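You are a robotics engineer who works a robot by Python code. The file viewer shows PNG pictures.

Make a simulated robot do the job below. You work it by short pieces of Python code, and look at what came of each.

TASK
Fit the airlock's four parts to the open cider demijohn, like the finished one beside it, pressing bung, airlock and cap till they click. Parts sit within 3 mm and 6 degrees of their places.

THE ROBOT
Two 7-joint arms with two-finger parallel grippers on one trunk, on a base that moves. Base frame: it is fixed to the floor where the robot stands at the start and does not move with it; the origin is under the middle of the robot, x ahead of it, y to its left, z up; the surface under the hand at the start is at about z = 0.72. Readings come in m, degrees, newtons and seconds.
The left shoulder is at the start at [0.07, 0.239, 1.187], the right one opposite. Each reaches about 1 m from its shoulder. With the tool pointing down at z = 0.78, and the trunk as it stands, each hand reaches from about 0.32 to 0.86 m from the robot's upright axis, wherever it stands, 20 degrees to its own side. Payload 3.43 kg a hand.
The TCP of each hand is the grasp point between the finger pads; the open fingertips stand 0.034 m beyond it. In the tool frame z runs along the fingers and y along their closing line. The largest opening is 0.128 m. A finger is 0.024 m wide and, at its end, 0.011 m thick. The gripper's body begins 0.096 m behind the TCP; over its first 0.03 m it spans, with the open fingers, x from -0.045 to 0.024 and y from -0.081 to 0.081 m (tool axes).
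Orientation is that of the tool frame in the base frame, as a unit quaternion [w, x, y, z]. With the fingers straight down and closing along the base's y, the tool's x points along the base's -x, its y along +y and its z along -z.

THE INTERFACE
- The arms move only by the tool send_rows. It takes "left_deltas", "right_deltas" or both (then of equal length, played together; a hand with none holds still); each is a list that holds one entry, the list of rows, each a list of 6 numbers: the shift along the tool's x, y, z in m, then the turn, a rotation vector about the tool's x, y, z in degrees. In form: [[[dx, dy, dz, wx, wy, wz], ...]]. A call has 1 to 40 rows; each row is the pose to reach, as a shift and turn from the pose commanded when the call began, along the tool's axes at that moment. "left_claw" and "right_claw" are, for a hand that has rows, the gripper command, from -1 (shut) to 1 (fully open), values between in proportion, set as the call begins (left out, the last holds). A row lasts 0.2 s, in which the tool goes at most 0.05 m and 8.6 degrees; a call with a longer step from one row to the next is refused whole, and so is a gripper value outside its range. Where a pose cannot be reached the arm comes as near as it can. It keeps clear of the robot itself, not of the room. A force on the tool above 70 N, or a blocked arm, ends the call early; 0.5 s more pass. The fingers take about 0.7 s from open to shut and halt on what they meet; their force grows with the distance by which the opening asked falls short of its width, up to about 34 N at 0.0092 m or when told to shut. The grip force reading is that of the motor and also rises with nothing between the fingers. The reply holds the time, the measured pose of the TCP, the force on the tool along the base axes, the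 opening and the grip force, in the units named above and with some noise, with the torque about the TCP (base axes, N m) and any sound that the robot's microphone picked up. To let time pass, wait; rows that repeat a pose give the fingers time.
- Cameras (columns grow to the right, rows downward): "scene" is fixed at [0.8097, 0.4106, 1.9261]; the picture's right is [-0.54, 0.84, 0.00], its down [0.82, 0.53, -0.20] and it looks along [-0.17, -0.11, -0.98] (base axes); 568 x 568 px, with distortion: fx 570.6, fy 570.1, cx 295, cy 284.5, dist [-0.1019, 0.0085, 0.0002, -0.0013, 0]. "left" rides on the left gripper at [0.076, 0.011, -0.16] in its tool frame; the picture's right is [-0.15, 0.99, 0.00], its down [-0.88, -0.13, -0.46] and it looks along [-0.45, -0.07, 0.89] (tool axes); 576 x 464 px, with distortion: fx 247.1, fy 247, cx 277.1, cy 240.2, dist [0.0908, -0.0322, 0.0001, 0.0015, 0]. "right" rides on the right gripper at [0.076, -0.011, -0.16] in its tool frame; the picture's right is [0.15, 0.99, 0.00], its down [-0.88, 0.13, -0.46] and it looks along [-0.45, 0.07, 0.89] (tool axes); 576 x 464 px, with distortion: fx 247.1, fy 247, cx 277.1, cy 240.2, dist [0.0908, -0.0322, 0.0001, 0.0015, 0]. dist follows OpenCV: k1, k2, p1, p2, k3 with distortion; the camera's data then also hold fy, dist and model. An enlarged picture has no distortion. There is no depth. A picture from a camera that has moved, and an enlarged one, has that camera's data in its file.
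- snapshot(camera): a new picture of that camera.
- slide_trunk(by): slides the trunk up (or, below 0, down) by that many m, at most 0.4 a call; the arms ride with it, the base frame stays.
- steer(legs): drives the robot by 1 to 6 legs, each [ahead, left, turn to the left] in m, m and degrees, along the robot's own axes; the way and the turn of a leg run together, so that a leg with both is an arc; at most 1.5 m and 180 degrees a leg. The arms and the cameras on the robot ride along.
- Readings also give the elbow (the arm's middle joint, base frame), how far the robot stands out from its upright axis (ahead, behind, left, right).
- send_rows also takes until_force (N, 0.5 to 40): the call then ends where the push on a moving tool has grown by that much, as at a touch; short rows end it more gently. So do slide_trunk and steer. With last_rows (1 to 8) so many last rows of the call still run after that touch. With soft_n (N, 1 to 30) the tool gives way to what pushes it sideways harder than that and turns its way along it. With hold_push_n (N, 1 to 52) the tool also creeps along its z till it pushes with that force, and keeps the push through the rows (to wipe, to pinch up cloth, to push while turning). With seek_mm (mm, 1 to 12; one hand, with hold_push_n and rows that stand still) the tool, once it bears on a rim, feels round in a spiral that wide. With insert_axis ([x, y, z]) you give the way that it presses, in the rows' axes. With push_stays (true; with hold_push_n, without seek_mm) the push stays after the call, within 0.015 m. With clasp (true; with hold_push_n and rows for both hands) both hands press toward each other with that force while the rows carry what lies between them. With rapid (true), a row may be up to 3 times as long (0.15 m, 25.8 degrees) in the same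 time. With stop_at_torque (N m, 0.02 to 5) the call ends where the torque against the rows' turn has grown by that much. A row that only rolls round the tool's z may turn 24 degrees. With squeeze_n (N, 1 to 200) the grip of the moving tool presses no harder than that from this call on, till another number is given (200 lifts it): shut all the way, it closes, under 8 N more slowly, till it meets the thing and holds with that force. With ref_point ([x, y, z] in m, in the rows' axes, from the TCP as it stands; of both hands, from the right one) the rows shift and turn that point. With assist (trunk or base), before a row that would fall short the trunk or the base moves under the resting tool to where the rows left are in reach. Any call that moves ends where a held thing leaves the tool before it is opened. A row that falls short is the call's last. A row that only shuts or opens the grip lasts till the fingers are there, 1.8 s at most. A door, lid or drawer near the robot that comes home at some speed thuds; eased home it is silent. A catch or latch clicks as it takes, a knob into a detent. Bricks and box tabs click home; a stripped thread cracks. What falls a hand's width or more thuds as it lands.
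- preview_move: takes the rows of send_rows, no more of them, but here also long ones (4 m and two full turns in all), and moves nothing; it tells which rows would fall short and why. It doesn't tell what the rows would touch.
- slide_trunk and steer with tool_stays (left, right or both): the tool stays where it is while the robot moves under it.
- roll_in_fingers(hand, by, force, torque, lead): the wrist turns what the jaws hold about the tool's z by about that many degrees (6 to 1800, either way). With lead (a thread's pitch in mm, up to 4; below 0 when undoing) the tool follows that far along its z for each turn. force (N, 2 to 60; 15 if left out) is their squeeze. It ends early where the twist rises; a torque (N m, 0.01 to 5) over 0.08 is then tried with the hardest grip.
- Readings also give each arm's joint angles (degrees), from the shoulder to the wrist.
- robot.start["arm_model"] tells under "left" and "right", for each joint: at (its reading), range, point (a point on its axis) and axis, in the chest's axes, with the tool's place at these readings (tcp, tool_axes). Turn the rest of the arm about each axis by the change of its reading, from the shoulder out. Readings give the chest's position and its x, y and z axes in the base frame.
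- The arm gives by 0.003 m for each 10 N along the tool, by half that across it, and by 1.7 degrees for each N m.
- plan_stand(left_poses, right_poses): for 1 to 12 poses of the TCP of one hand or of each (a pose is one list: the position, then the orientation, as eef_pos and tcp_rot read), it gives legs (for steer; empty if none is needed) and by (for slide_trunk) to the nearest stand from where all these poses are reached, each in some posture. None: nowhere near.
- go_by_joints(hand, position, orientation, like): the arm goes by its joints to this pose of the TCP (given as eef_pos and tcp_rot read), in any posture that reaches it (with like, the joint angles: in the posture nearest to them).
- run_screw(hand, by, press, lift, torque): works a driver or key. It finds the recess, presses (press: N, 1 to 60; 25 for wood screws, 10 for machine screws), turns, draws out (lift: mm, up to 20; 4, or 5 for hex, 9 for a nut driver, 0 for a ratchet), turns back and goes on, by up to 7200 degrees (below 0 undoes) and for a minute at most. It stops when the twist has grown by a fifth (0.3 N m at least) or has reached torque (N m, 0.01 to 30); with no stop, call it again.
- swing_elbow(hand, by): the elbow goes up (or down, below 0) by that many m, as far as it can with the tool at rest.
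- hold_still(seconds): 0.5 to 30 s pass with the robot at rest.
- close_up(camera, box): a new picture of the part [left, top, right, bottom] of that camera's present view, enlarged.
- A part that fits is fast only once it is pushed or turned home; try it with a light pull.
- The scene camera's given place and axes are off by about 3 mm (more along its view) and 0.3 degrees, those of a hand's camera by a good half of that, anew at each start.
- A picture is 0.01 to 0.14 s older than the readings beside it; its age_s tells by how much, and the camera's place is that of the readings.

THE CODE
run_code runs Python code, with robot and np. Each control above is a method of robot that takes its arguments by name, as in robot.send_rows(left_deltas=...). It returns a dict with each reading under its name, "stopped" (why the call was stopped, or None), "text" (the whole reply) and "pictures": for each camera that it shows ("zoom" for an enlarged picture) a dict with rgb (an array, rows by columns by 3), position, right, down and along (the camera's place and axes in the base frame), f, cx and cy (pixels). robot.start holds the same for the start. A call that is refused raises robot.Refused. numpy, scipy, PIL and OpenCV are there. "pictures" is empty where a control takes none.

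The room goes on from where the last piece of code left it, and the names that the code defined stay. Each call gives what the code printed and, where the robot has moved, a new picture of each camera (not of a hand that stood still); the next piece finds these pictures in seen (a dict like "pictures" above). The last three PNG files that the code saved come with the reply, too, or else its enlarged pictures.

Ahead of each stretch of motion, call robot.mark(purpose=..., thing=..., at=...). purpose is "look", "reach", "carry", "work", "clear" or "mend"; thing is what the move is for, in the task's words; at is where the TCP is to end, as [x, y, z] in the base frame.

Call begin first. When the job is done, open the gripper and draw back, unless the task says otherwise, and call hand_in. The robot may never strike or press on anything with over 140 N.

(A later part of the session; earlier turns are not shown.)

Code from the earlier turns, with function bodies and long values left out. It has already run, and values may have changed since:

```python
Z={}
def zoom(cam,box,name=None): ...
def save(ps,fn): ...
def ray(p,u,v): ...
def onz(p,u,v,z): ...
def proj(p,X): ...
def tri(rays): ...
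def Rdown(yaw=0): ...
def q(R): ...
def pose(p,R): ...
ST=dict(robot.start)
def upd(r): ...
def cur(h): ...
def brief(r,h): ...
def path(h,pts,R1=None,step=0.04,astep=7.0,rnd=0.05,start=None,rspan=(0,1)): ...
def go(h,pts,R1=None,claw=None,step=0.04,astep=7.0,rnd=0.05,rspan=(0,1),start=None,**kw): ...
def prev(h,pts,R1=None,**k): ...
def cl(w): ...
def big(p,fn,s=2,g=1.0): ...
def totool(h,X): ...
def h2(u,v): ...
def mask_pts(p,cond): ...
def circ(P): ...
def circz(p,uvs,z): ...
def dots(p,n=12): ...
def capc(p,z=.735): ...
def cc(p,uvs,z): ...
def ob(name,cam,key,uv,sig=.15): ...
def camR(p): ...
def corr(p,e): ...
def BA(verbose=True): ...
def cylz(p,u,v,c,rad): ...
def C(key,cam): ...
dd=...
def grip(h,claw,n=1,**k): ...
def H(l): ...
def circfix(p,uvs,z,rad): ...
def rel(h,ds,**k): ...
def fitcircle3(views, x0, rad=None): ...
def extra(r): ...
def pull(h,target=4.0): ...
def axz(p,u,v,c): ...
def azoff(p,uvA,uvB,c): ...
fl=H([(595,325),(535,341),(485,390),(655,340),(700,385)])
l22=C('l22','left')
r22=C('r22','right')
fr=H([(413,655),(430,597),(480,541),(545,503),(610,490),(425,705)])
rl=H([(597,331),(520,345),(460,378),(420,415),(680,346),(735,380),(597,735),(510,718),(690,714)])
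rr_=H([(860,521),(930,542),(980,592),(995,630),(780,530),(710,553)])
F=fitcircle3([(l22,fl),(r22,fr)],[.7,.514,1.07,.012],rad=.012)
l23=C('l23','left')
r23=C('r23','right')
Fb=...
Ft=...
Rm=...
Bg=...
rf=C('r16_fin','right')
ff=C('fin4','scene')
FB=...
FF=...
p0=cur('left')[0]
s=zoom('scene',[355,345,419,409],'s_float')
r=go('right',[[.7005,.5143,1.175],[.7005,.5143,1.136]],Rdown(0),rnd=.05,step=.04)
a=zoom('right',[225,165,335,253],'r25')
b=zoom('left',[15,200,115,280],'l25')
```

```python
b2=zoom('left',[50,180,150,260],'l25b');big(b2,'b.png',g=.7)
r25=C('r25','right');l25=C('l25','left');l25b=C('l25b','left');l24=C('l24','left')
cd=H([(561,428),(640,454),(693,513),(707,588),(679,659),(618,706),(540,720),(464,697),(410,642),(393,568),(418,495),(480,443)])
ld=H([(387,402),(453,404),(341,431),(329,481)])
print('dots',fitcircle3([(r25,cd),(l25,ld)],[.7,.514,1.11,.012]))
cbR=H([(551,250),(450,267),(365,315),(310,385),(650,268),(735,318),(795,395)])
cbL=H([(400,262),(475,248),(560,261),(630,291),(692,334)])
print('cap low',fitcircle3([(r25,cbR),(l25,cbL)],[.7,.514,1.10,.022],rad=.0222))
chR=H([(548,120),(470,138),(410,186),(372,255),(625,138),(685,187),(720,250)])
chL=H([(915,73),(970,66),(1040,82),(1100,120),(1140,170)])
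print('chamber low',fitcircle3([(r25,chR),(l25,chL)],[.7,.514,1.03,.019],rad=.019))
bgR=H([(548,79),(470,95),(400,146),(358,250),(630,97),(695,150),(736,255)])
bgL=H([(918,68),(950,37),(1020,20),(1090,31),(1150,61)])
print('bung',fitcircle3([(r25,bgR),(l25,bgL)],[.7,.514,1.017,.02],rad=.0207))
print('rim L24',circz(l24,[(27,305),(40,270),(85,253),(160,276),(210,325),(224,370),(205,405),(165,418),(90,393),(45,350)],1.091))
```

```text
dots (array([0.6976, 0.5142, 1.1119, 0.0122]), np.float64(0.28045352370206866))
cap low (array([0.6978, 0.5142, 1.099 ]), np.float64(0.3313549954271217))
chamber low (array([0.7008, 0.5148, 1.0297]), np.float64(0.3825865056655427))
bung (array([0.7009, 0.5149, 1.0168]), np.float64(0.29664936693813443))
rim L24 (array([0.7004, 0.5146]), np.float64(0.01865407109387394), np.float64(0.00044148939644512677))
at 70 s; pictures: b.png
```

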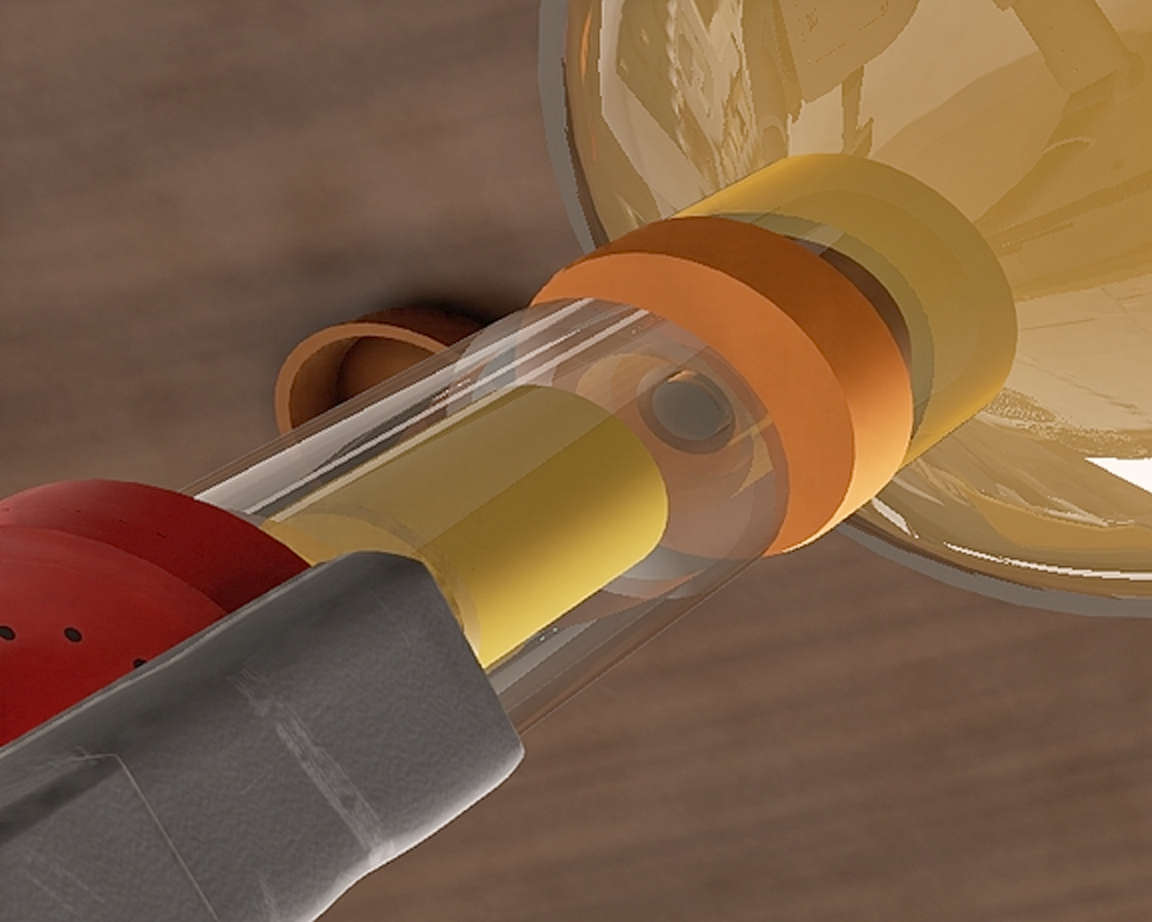

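```python
r=rel('right',[[.0022,.0004,-.005]],step=.008)
a=zoom('right',[225,165,335,253],'r26');big(a,'a.png',g=.8)
b=zoom('left',[15,200,115,280],'l26');big(b,'b.png',g=.7);print(a['position']-Z['r25']['position'])
```

```text
t 71.3 stopped None
right [0.7018 0.5139 1.1312] rot err [-0.116  -0.3433  0.4587] F [-0.2, -0.2, -0.2] T [0.03, -0.01, 0.0] w 0.0434 gf 34.1 J [119.2, -6.0, -90.1, 72.8, -61.8, 95.2, -100.5]
[ 0.0013 -0.0009 -0.0038]
at 71 s; pictures: scene, right, a.png, b.png
```

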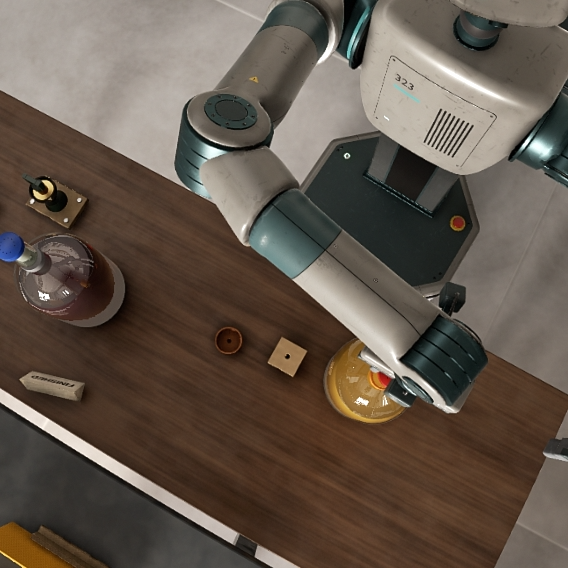

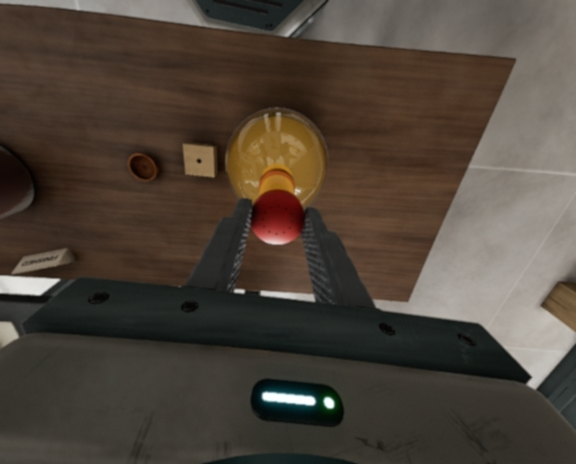

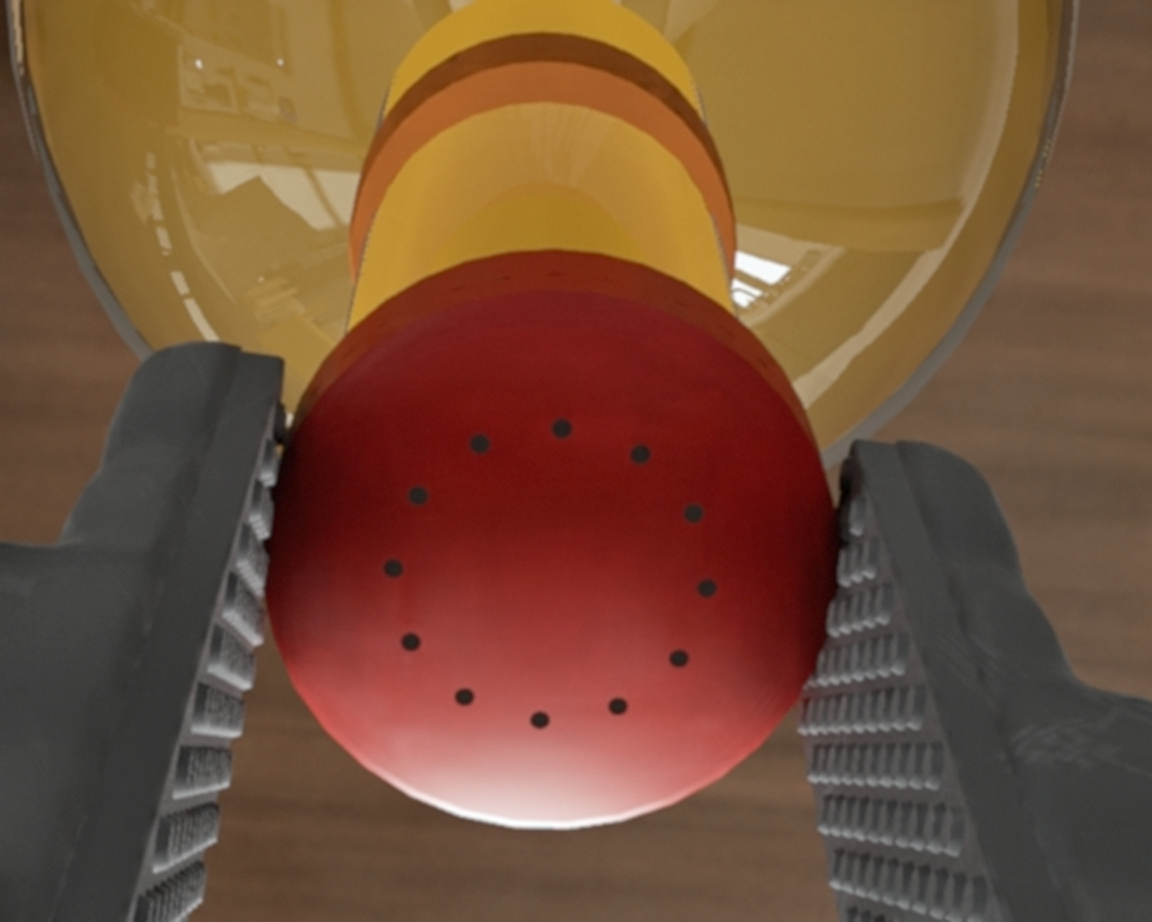

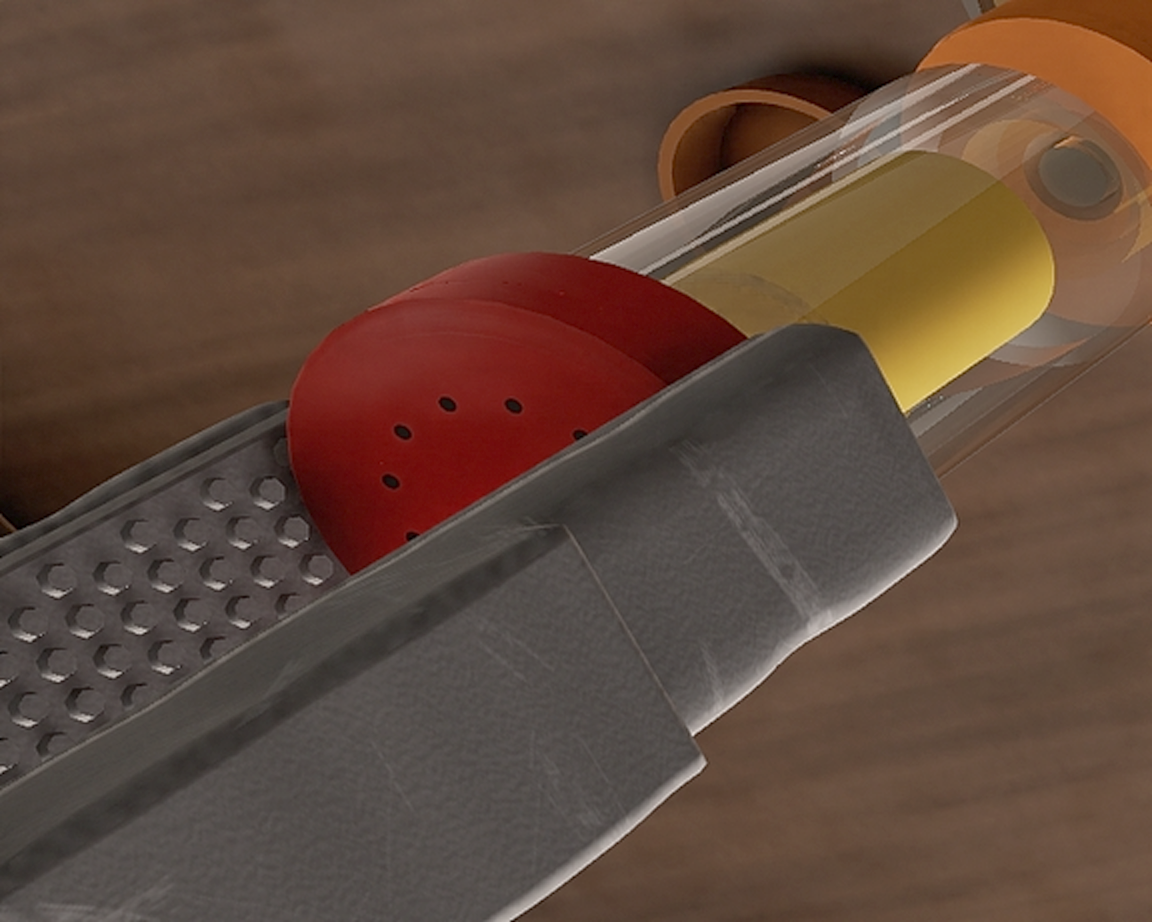

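```python
r26=C('r26','right');l26=C('l26','left')
D=fitcircle3([(r26,cd),(l26,H([(447,404),(514,406),(403,432),(391,481)]))],[.7,.514,1.11,.012])
Cl=fitcircle3([(r26,cbR),(l26,H([(460,264),(535,252),(620,265),(690,297),(748,338)]))],[.7,.514,1.10,.022],rad=.0222)
Ch=fitcircle3([(r26,H([(545,102),(467,120),(405,170),(365,245),(622,120),(684,172),(721,240)])),(l26,H([(917,71),(972,64),(1042,80),(1102,118),(1142,168)]))],[.7,.514,1.03,.019],rad=.019)
Bg=fitcircle3([(r26,H([(545,61),(466,78),(395,130),(350,240),(628,79),(694,133),(737,245)])),(l26,H([(920,66),(952,35),(1022,18),(1092,29),(1150,58)]))],[.7,.514,1.017,.02],rad=.0207)
print(D,Cl,Ch,Bg,sep='\n')
off=(Ch[0][:2]+Bg[0][:2]-D[0][:2]-Cl[0][:2])/2;print(off)
if np.linalg.norm(off)<.0012:
    robot.mark(purpose='work',thing='cap',at=[.7018,.514,1.118])
    p0,Rr=cur('right')
    rows=[[float(v) for v in Rr.inv().apply([off[0],off[1],-z])]+[0,0,0] for z in np.arange(.002,.0165,.002)]
    r=upd(robot.send_rows(right_deltas=[rows],until_force=7));brief(r,'right');extra(r)
    a=zoom('right',[225,165,335,253],'r27');big(a,'a.png',g=.8)
    b=zoom('left',[35,190,135,270],'l27');big(b,'b.png',g=.7)
```

```text
(array([0.6997, 0.5131, 1.1063, 0.0121]), np.float64(0.21671069690711045))
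(array([0.6995, 0.513 , 1.0943]), np.float64(0.21272061843353096))
(array([0.7   , 0.5128, 1.0284]), np.float64(0.2708849238110105))
(array([0.7004, 0.5129, 1.0151]), np.float64(0.3510536901812235))
[ 0.0006 -0.0002]
t 73.6 stopped stopped in row 8 (right hand): the force on the tool changed by as much as was asked; the commanded pose now lies on the row's line, as far along as the tool got
right [0.7011 0.5155 1.122 ] rot err [-0.2306 -0.3429  0.4591] F [1.1, 0.4, 1.2] T [-0.01, 0.03, 0.0] w 0.0434 gf 33.9 J [118.4, -5.8, -90.4, 73.6, -62.4, 94.5, -100.0]
  >> right joints allow a turn about the tool's z of: [220.0, -70.0]
  >> stopped in row 8 (right hand): the force on the tool changed by as much as was asked; the commanded pose now lies on the row's line, as far along as the tool got
at 74 s; pictures: scene, right, a.png, b.png
```

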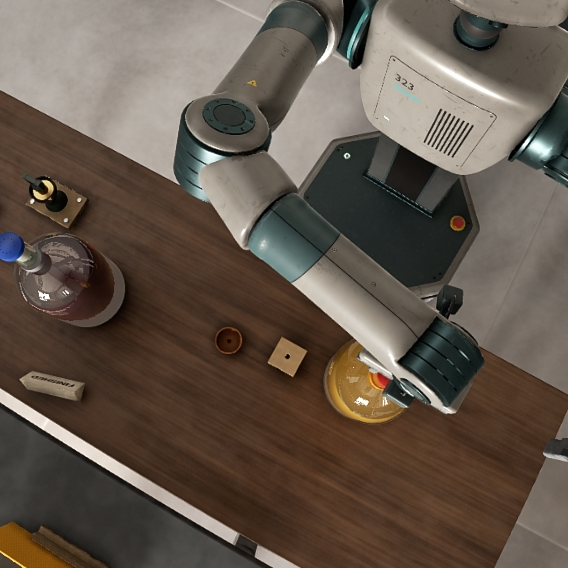

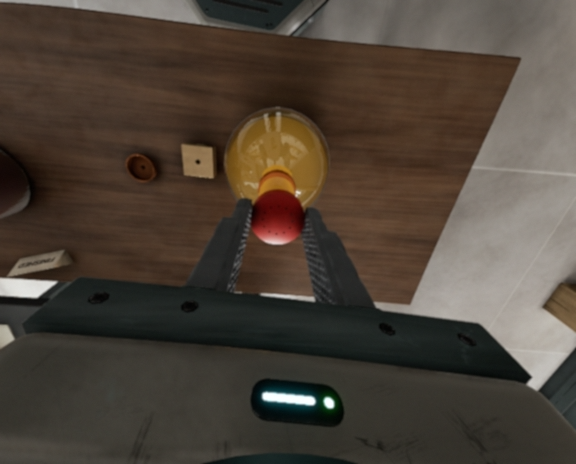

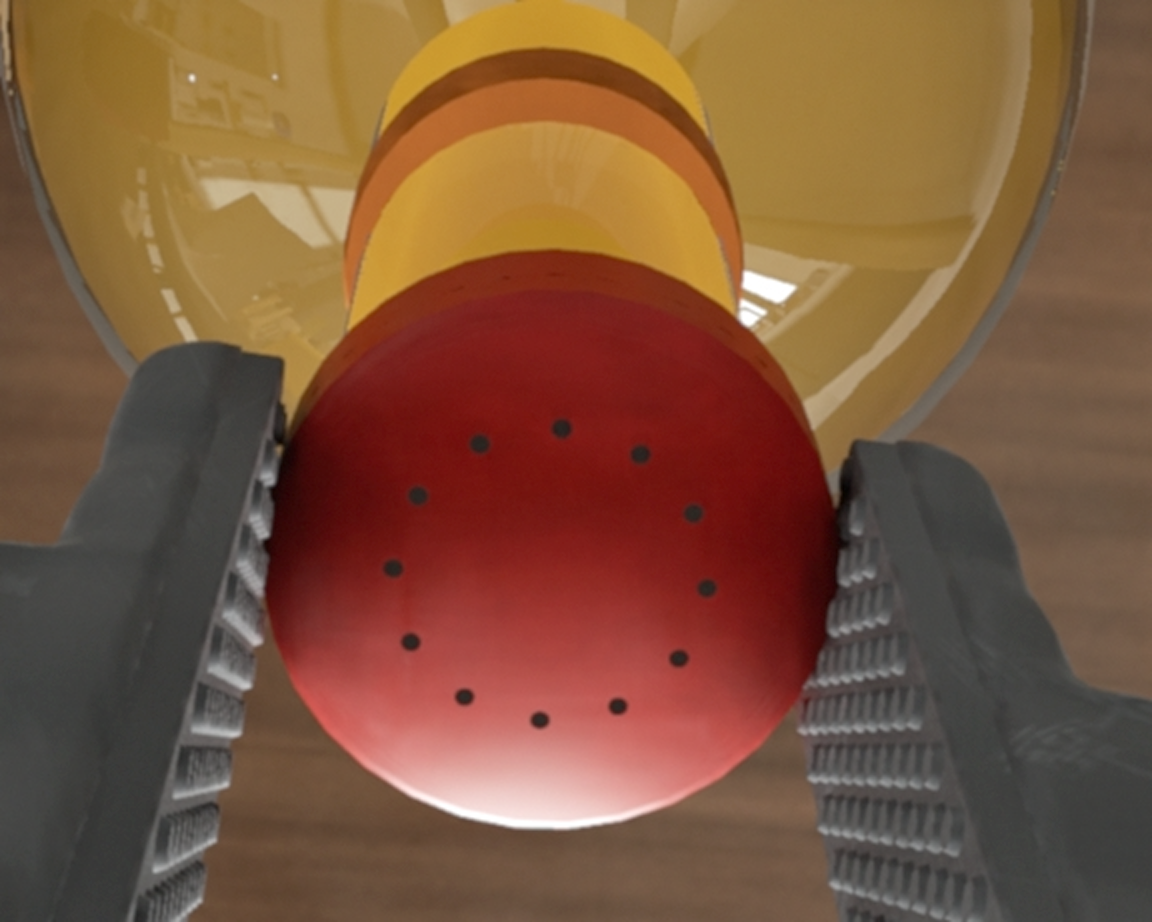

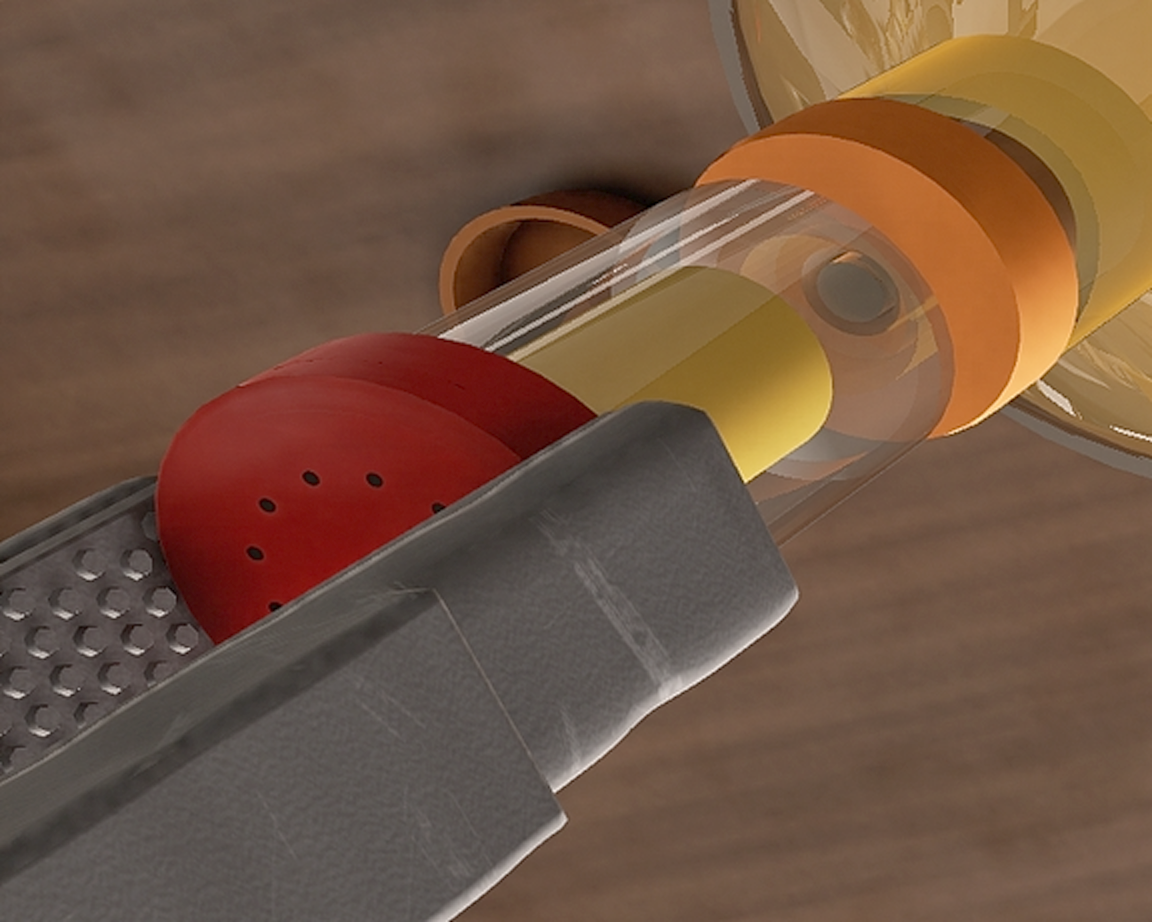

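```python
r=upd(robot.send_rows(right_deltas=[[[-.0004,0,0,0,0,0]]*6],hold_push_n=18));brief(r,'right');extra(r)
a=zoom('right',[225,165,335,253],'r28');big(a,'a.png',g=.8)
b=zoom('left',[35,190,135,270],'l28');big(b,'b.png',g=.7)
```

```text
t 74.9 stopped None
right [0.7012 0.5147 1.1203] rot err [ 0.2278 -0.459   0.3429] F [0.7, -1.5, 17.5] T [0.01, 0.1, -0.02] w 0.043 gf 33.7 J [118.1, -5.8, -90.4, 73.8, -62.7, 94.2, -99.9]
  >> left_mean force: [0.15, -0.06, -0.26]
  >> right_mean force: [1.09, -0.62, 15.15]
  >> right joints allow a turn about the tool's z of: [220.0, -70.0]
  >> heard: snap
at 75 s; pictures: scene, a.png, b.png
```

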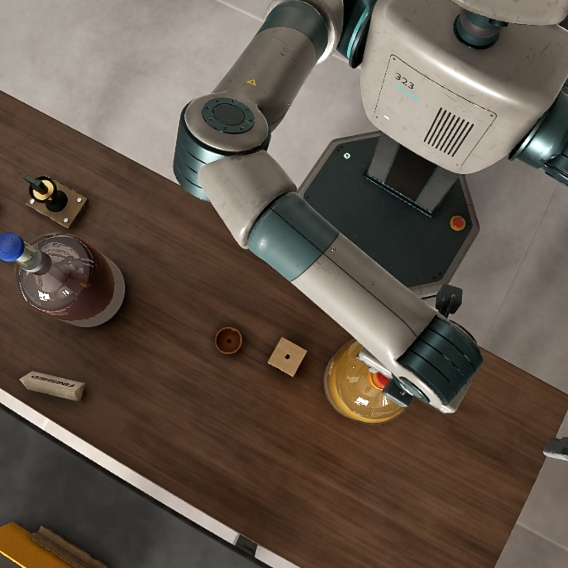

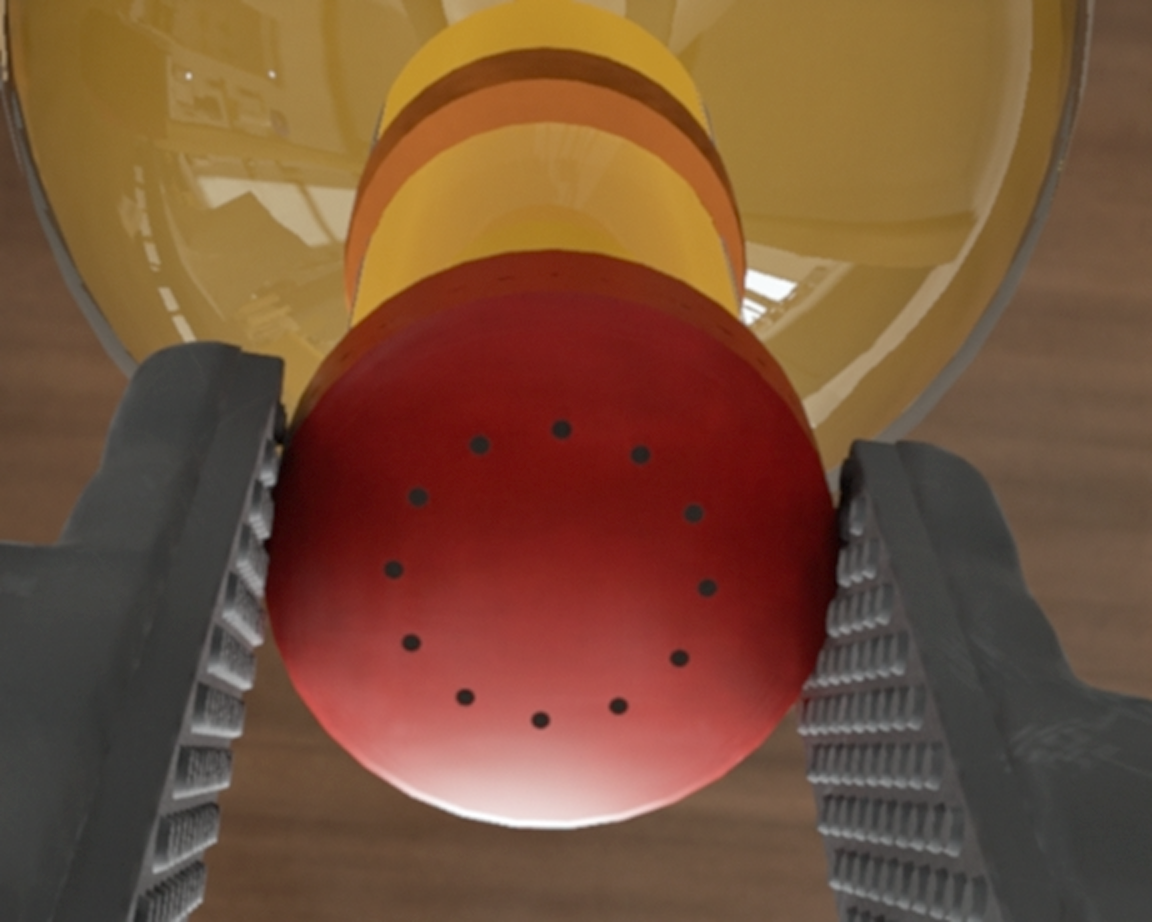

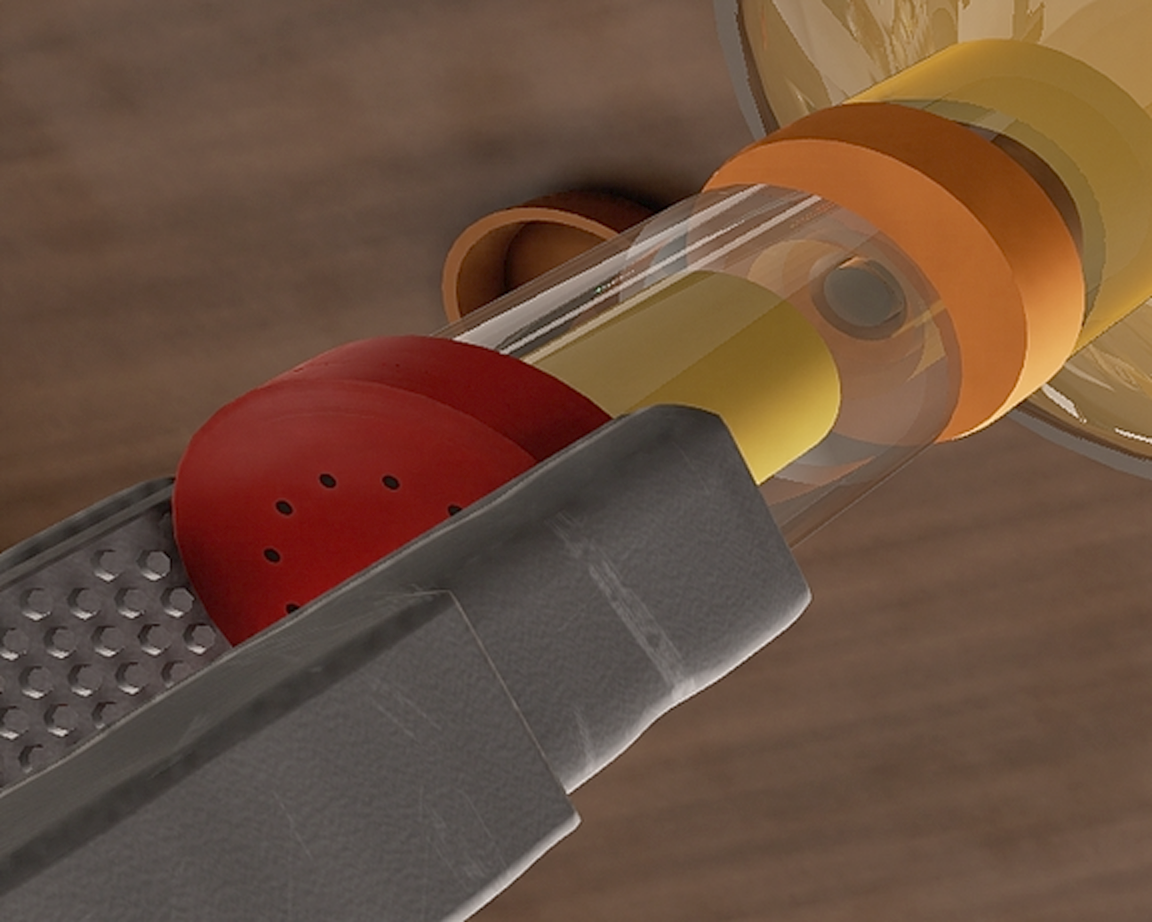

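```python
r=upd(robot.send_rows(right_deltas=[[[0,0,-z,0,0,0] for z in(.003,.006,.0085)]]));brief(r,'right');extra(r)
fz=ST['right_wrist_force'][2]
if fz>-1.5:
    r=upd(robot.send_rows(right_deltas=[[[0,0,-min((fz+2.8)/2200,.004),0,0,0]]]));brief(r,'right');extra(r)
```

```text
t 75.7 stopped None
right [0.7014 0.5148 1.1203] rot err [-0.0007 -0.2292  0.3438] F [0.0, -0.7, 1.1] T [0.09, 0.03, -0.06] w 0.043 gf 33.9 J [118.2, -5.7, -90.3, 73.9, -62.6, 94.3, -99.8]
  >> right joints allow a turn about the tool's z of: [220.0, -70.0]
t 76.1 stopped None
right [0.7014 0.5148 1.1204] rot err [-0.0007 -0.2292  0.3438] F [0.1, -0.5, -3.6] T [0.06, 0.0, -0.07] w 0.043 gf 34.0 J [118.2, -5.7, -90.3, 74.0, -62.6, 94.3, -99.7]
  >> right joints allow a turn about the tool's z of: [220.0, -70.0]
at 76 s; pictures: scene
```

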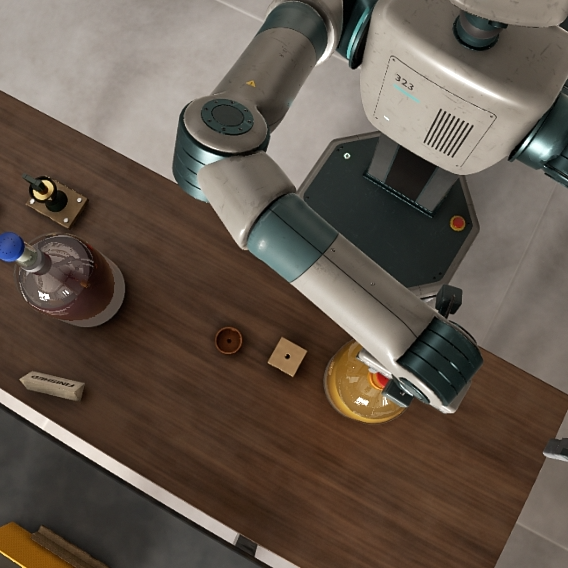

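```python
robot.mark(purpose='clear',thing='cap',at=[.68,.28,1.2])
r=grip('right',cl(.08));extra(r)
p0=cur('right')[0]
r=go('right',[[p0[0],p0[1],1.19],[.68,.28,1.2]],Rdown(0),rnd=.035,step=.045);extra(r)
a=zoom('left',[40,175,155,267],'l29');b=zoom('right',[410,175,525,267],'r29');s=zoom('scene',[355,345,419,409],'s_end')
big(a,'a.png',g=.8);big(b,'b.png',g=.8);save([s],'c.png')
```

```text
t 76.9 stopped None
right [0.7018 0.5147 1.1226] rot err [-0.1153 -0.2288  0.344 ] F [-0.4, 0.2, -0.2] T [-0.05, 0.02, -0.01] w 0.0803 gf 0.1 J [118.3, -5.8, -90.2, 73.6, -62.5, 94.7, -99.9]
  >> left_mean force: [0.01, 0.13, 0.01]
  >> right_mean force: [0.25, -0.41, -1.64]
  >> right joints allow a turn about the tool's z of: [220.0, -70.0]
t 79.2 stopped None
right [0.68   0.2785 1.1981] rot err [ 0.1137 -0.2296  0.4581] F [-0.5, -0.8, -1.0] T [-0.02, 0.01, -0.01] w 0.0803 gf 0.0 J [123.6, 23.8, -85.9, 96.0, -57.3, 102.9, -103.3]
  >> right joints allow a turn about the tool's z of: [310.0, -70.0]
at 79 s; pictures: scene, right, a.png, b.png, c.png
```

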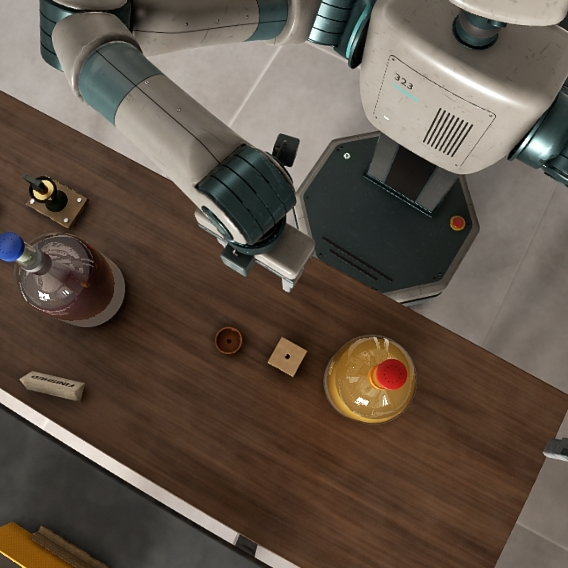

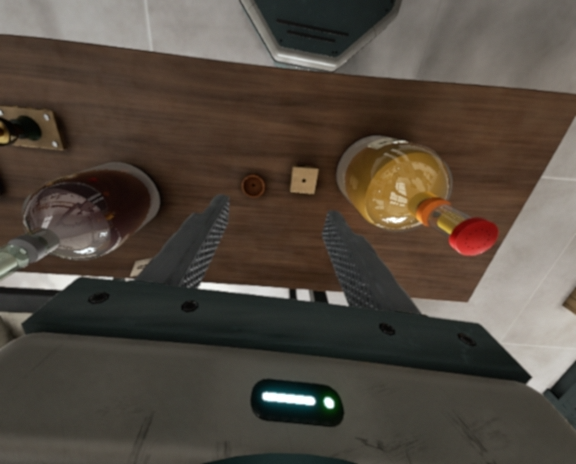

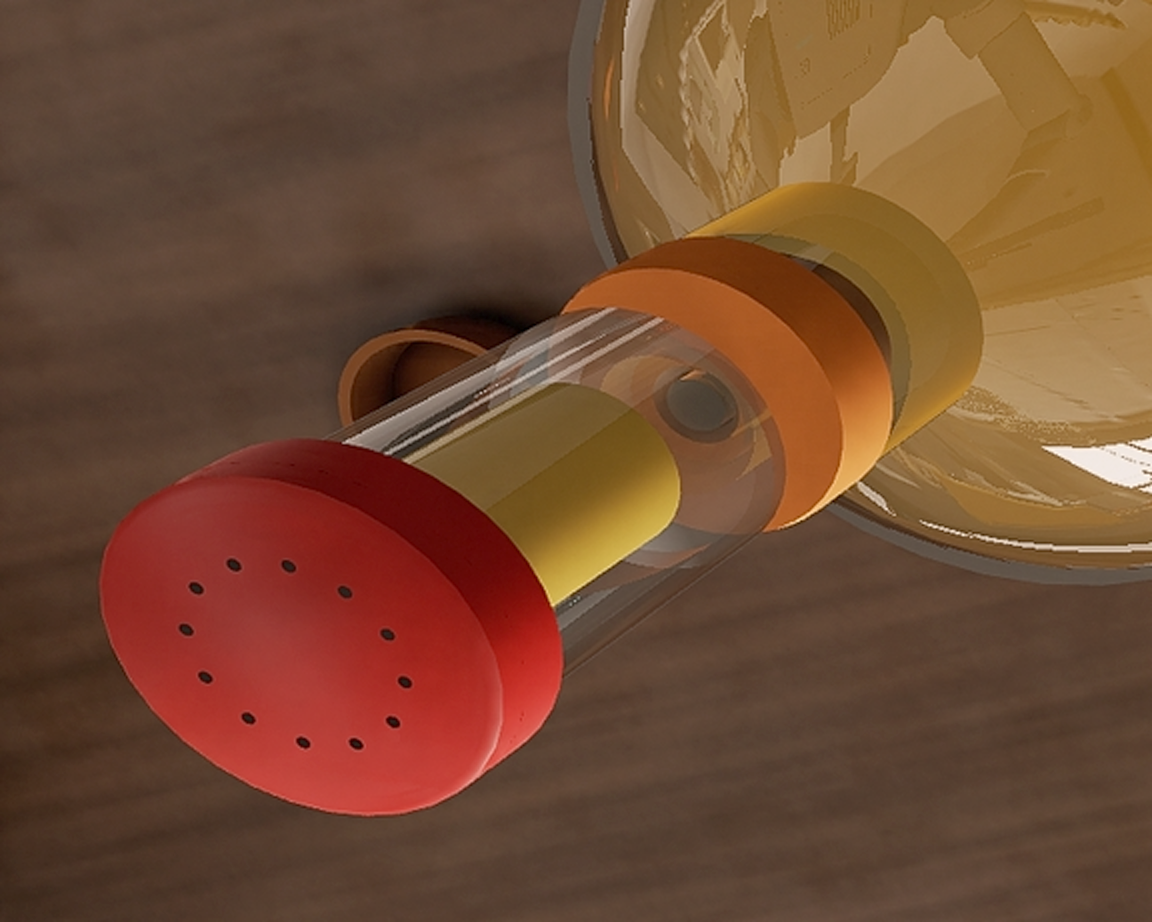

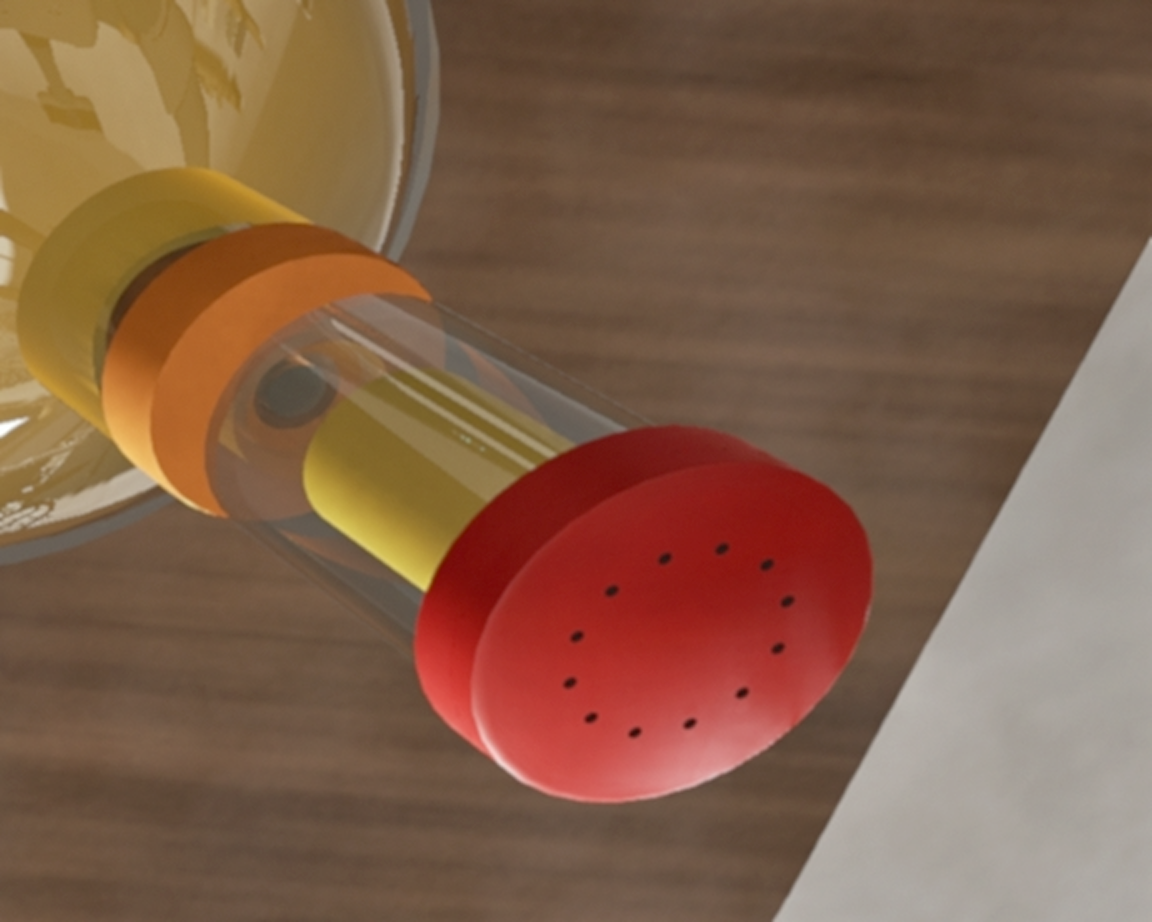

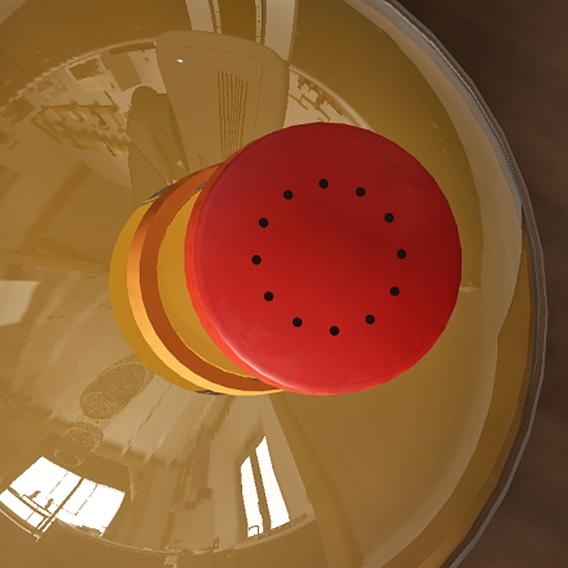

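```python
l=C('l29','left');rr=C('r29','right')
dl=H([(234,565),(289,566),(345,592),(388,634),(405,682),(393,722),(356,744),(303,742),(248,718),(205,677),(186,629),(196,588)])
dr=H([(722,549),(767,565),(787,601),(778,648),(742,693),(690,723),(635,732),(591,718),(570,683),(577,636),(612,591),(665,559)])
D=fitcircle3([(l,dl),(rr,dr)],[.7,.514,1.1,.012])
Bg=fitcircle3([(l,H([(562,312),(590,283),(655,268),(740,293),(810,357),(842,440),(825,500)])),(rr,H([(150,425),(175,356),(240,290),(345,253),(405,268),(175,492)]))],[.7,.514,1.017,.02],rad=.0207)
Fb=fitcircle3([(l,H([(565,383),(620,400),(662,440),(680,490),(672,520)])),(rr,H([(303,472),(315,438),(345,401),(385,378),(425,370),(312,503)]))],[.7,.514,1.04,.012],rad=.012)
print('cap-bung',D[0][:3]-Bg[0],'float-bung',Fb[0]-Bg[0],D[1],Bg[1],Fb[1])
P=[]
for a_ in dl:
    X=onz(l,*a_,D[0][2]);b_=min(dr,key=lambda q_:np.linalg.norm(onz(rr,*q_,D[0][2])-X));P.append(tri([ray(l,*a_),ray(rr,*b_)])[0])
P=np.array(P);n=np.linalg.svd(P-P.mean(0))[2][2];print('cap tilt',np.degrees(np.arccos(abs(n[2]))))
f2=C('fin2','scene');c_=circz(f2,dd,1.1)[0];print('model cap above bung',axz(f2,*proj(f2,[c_[0],c_[1],1.1])[0],FB[0])[0]-FB[0][2])
```

```text
cap-bung [-0.     -0.0001  0.0788] float-bung [-0.0006 -0.0004  0.0234] 0.15365832213881056 0.33595449009447603 0.1336729155450829
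cap tilt 0.05695117605500818
model cap above bung 0.07800403647448295
at 79 s; pictures: none, as the robot has not moved
```

Request:
hand_in()

```text
Handed in.
```

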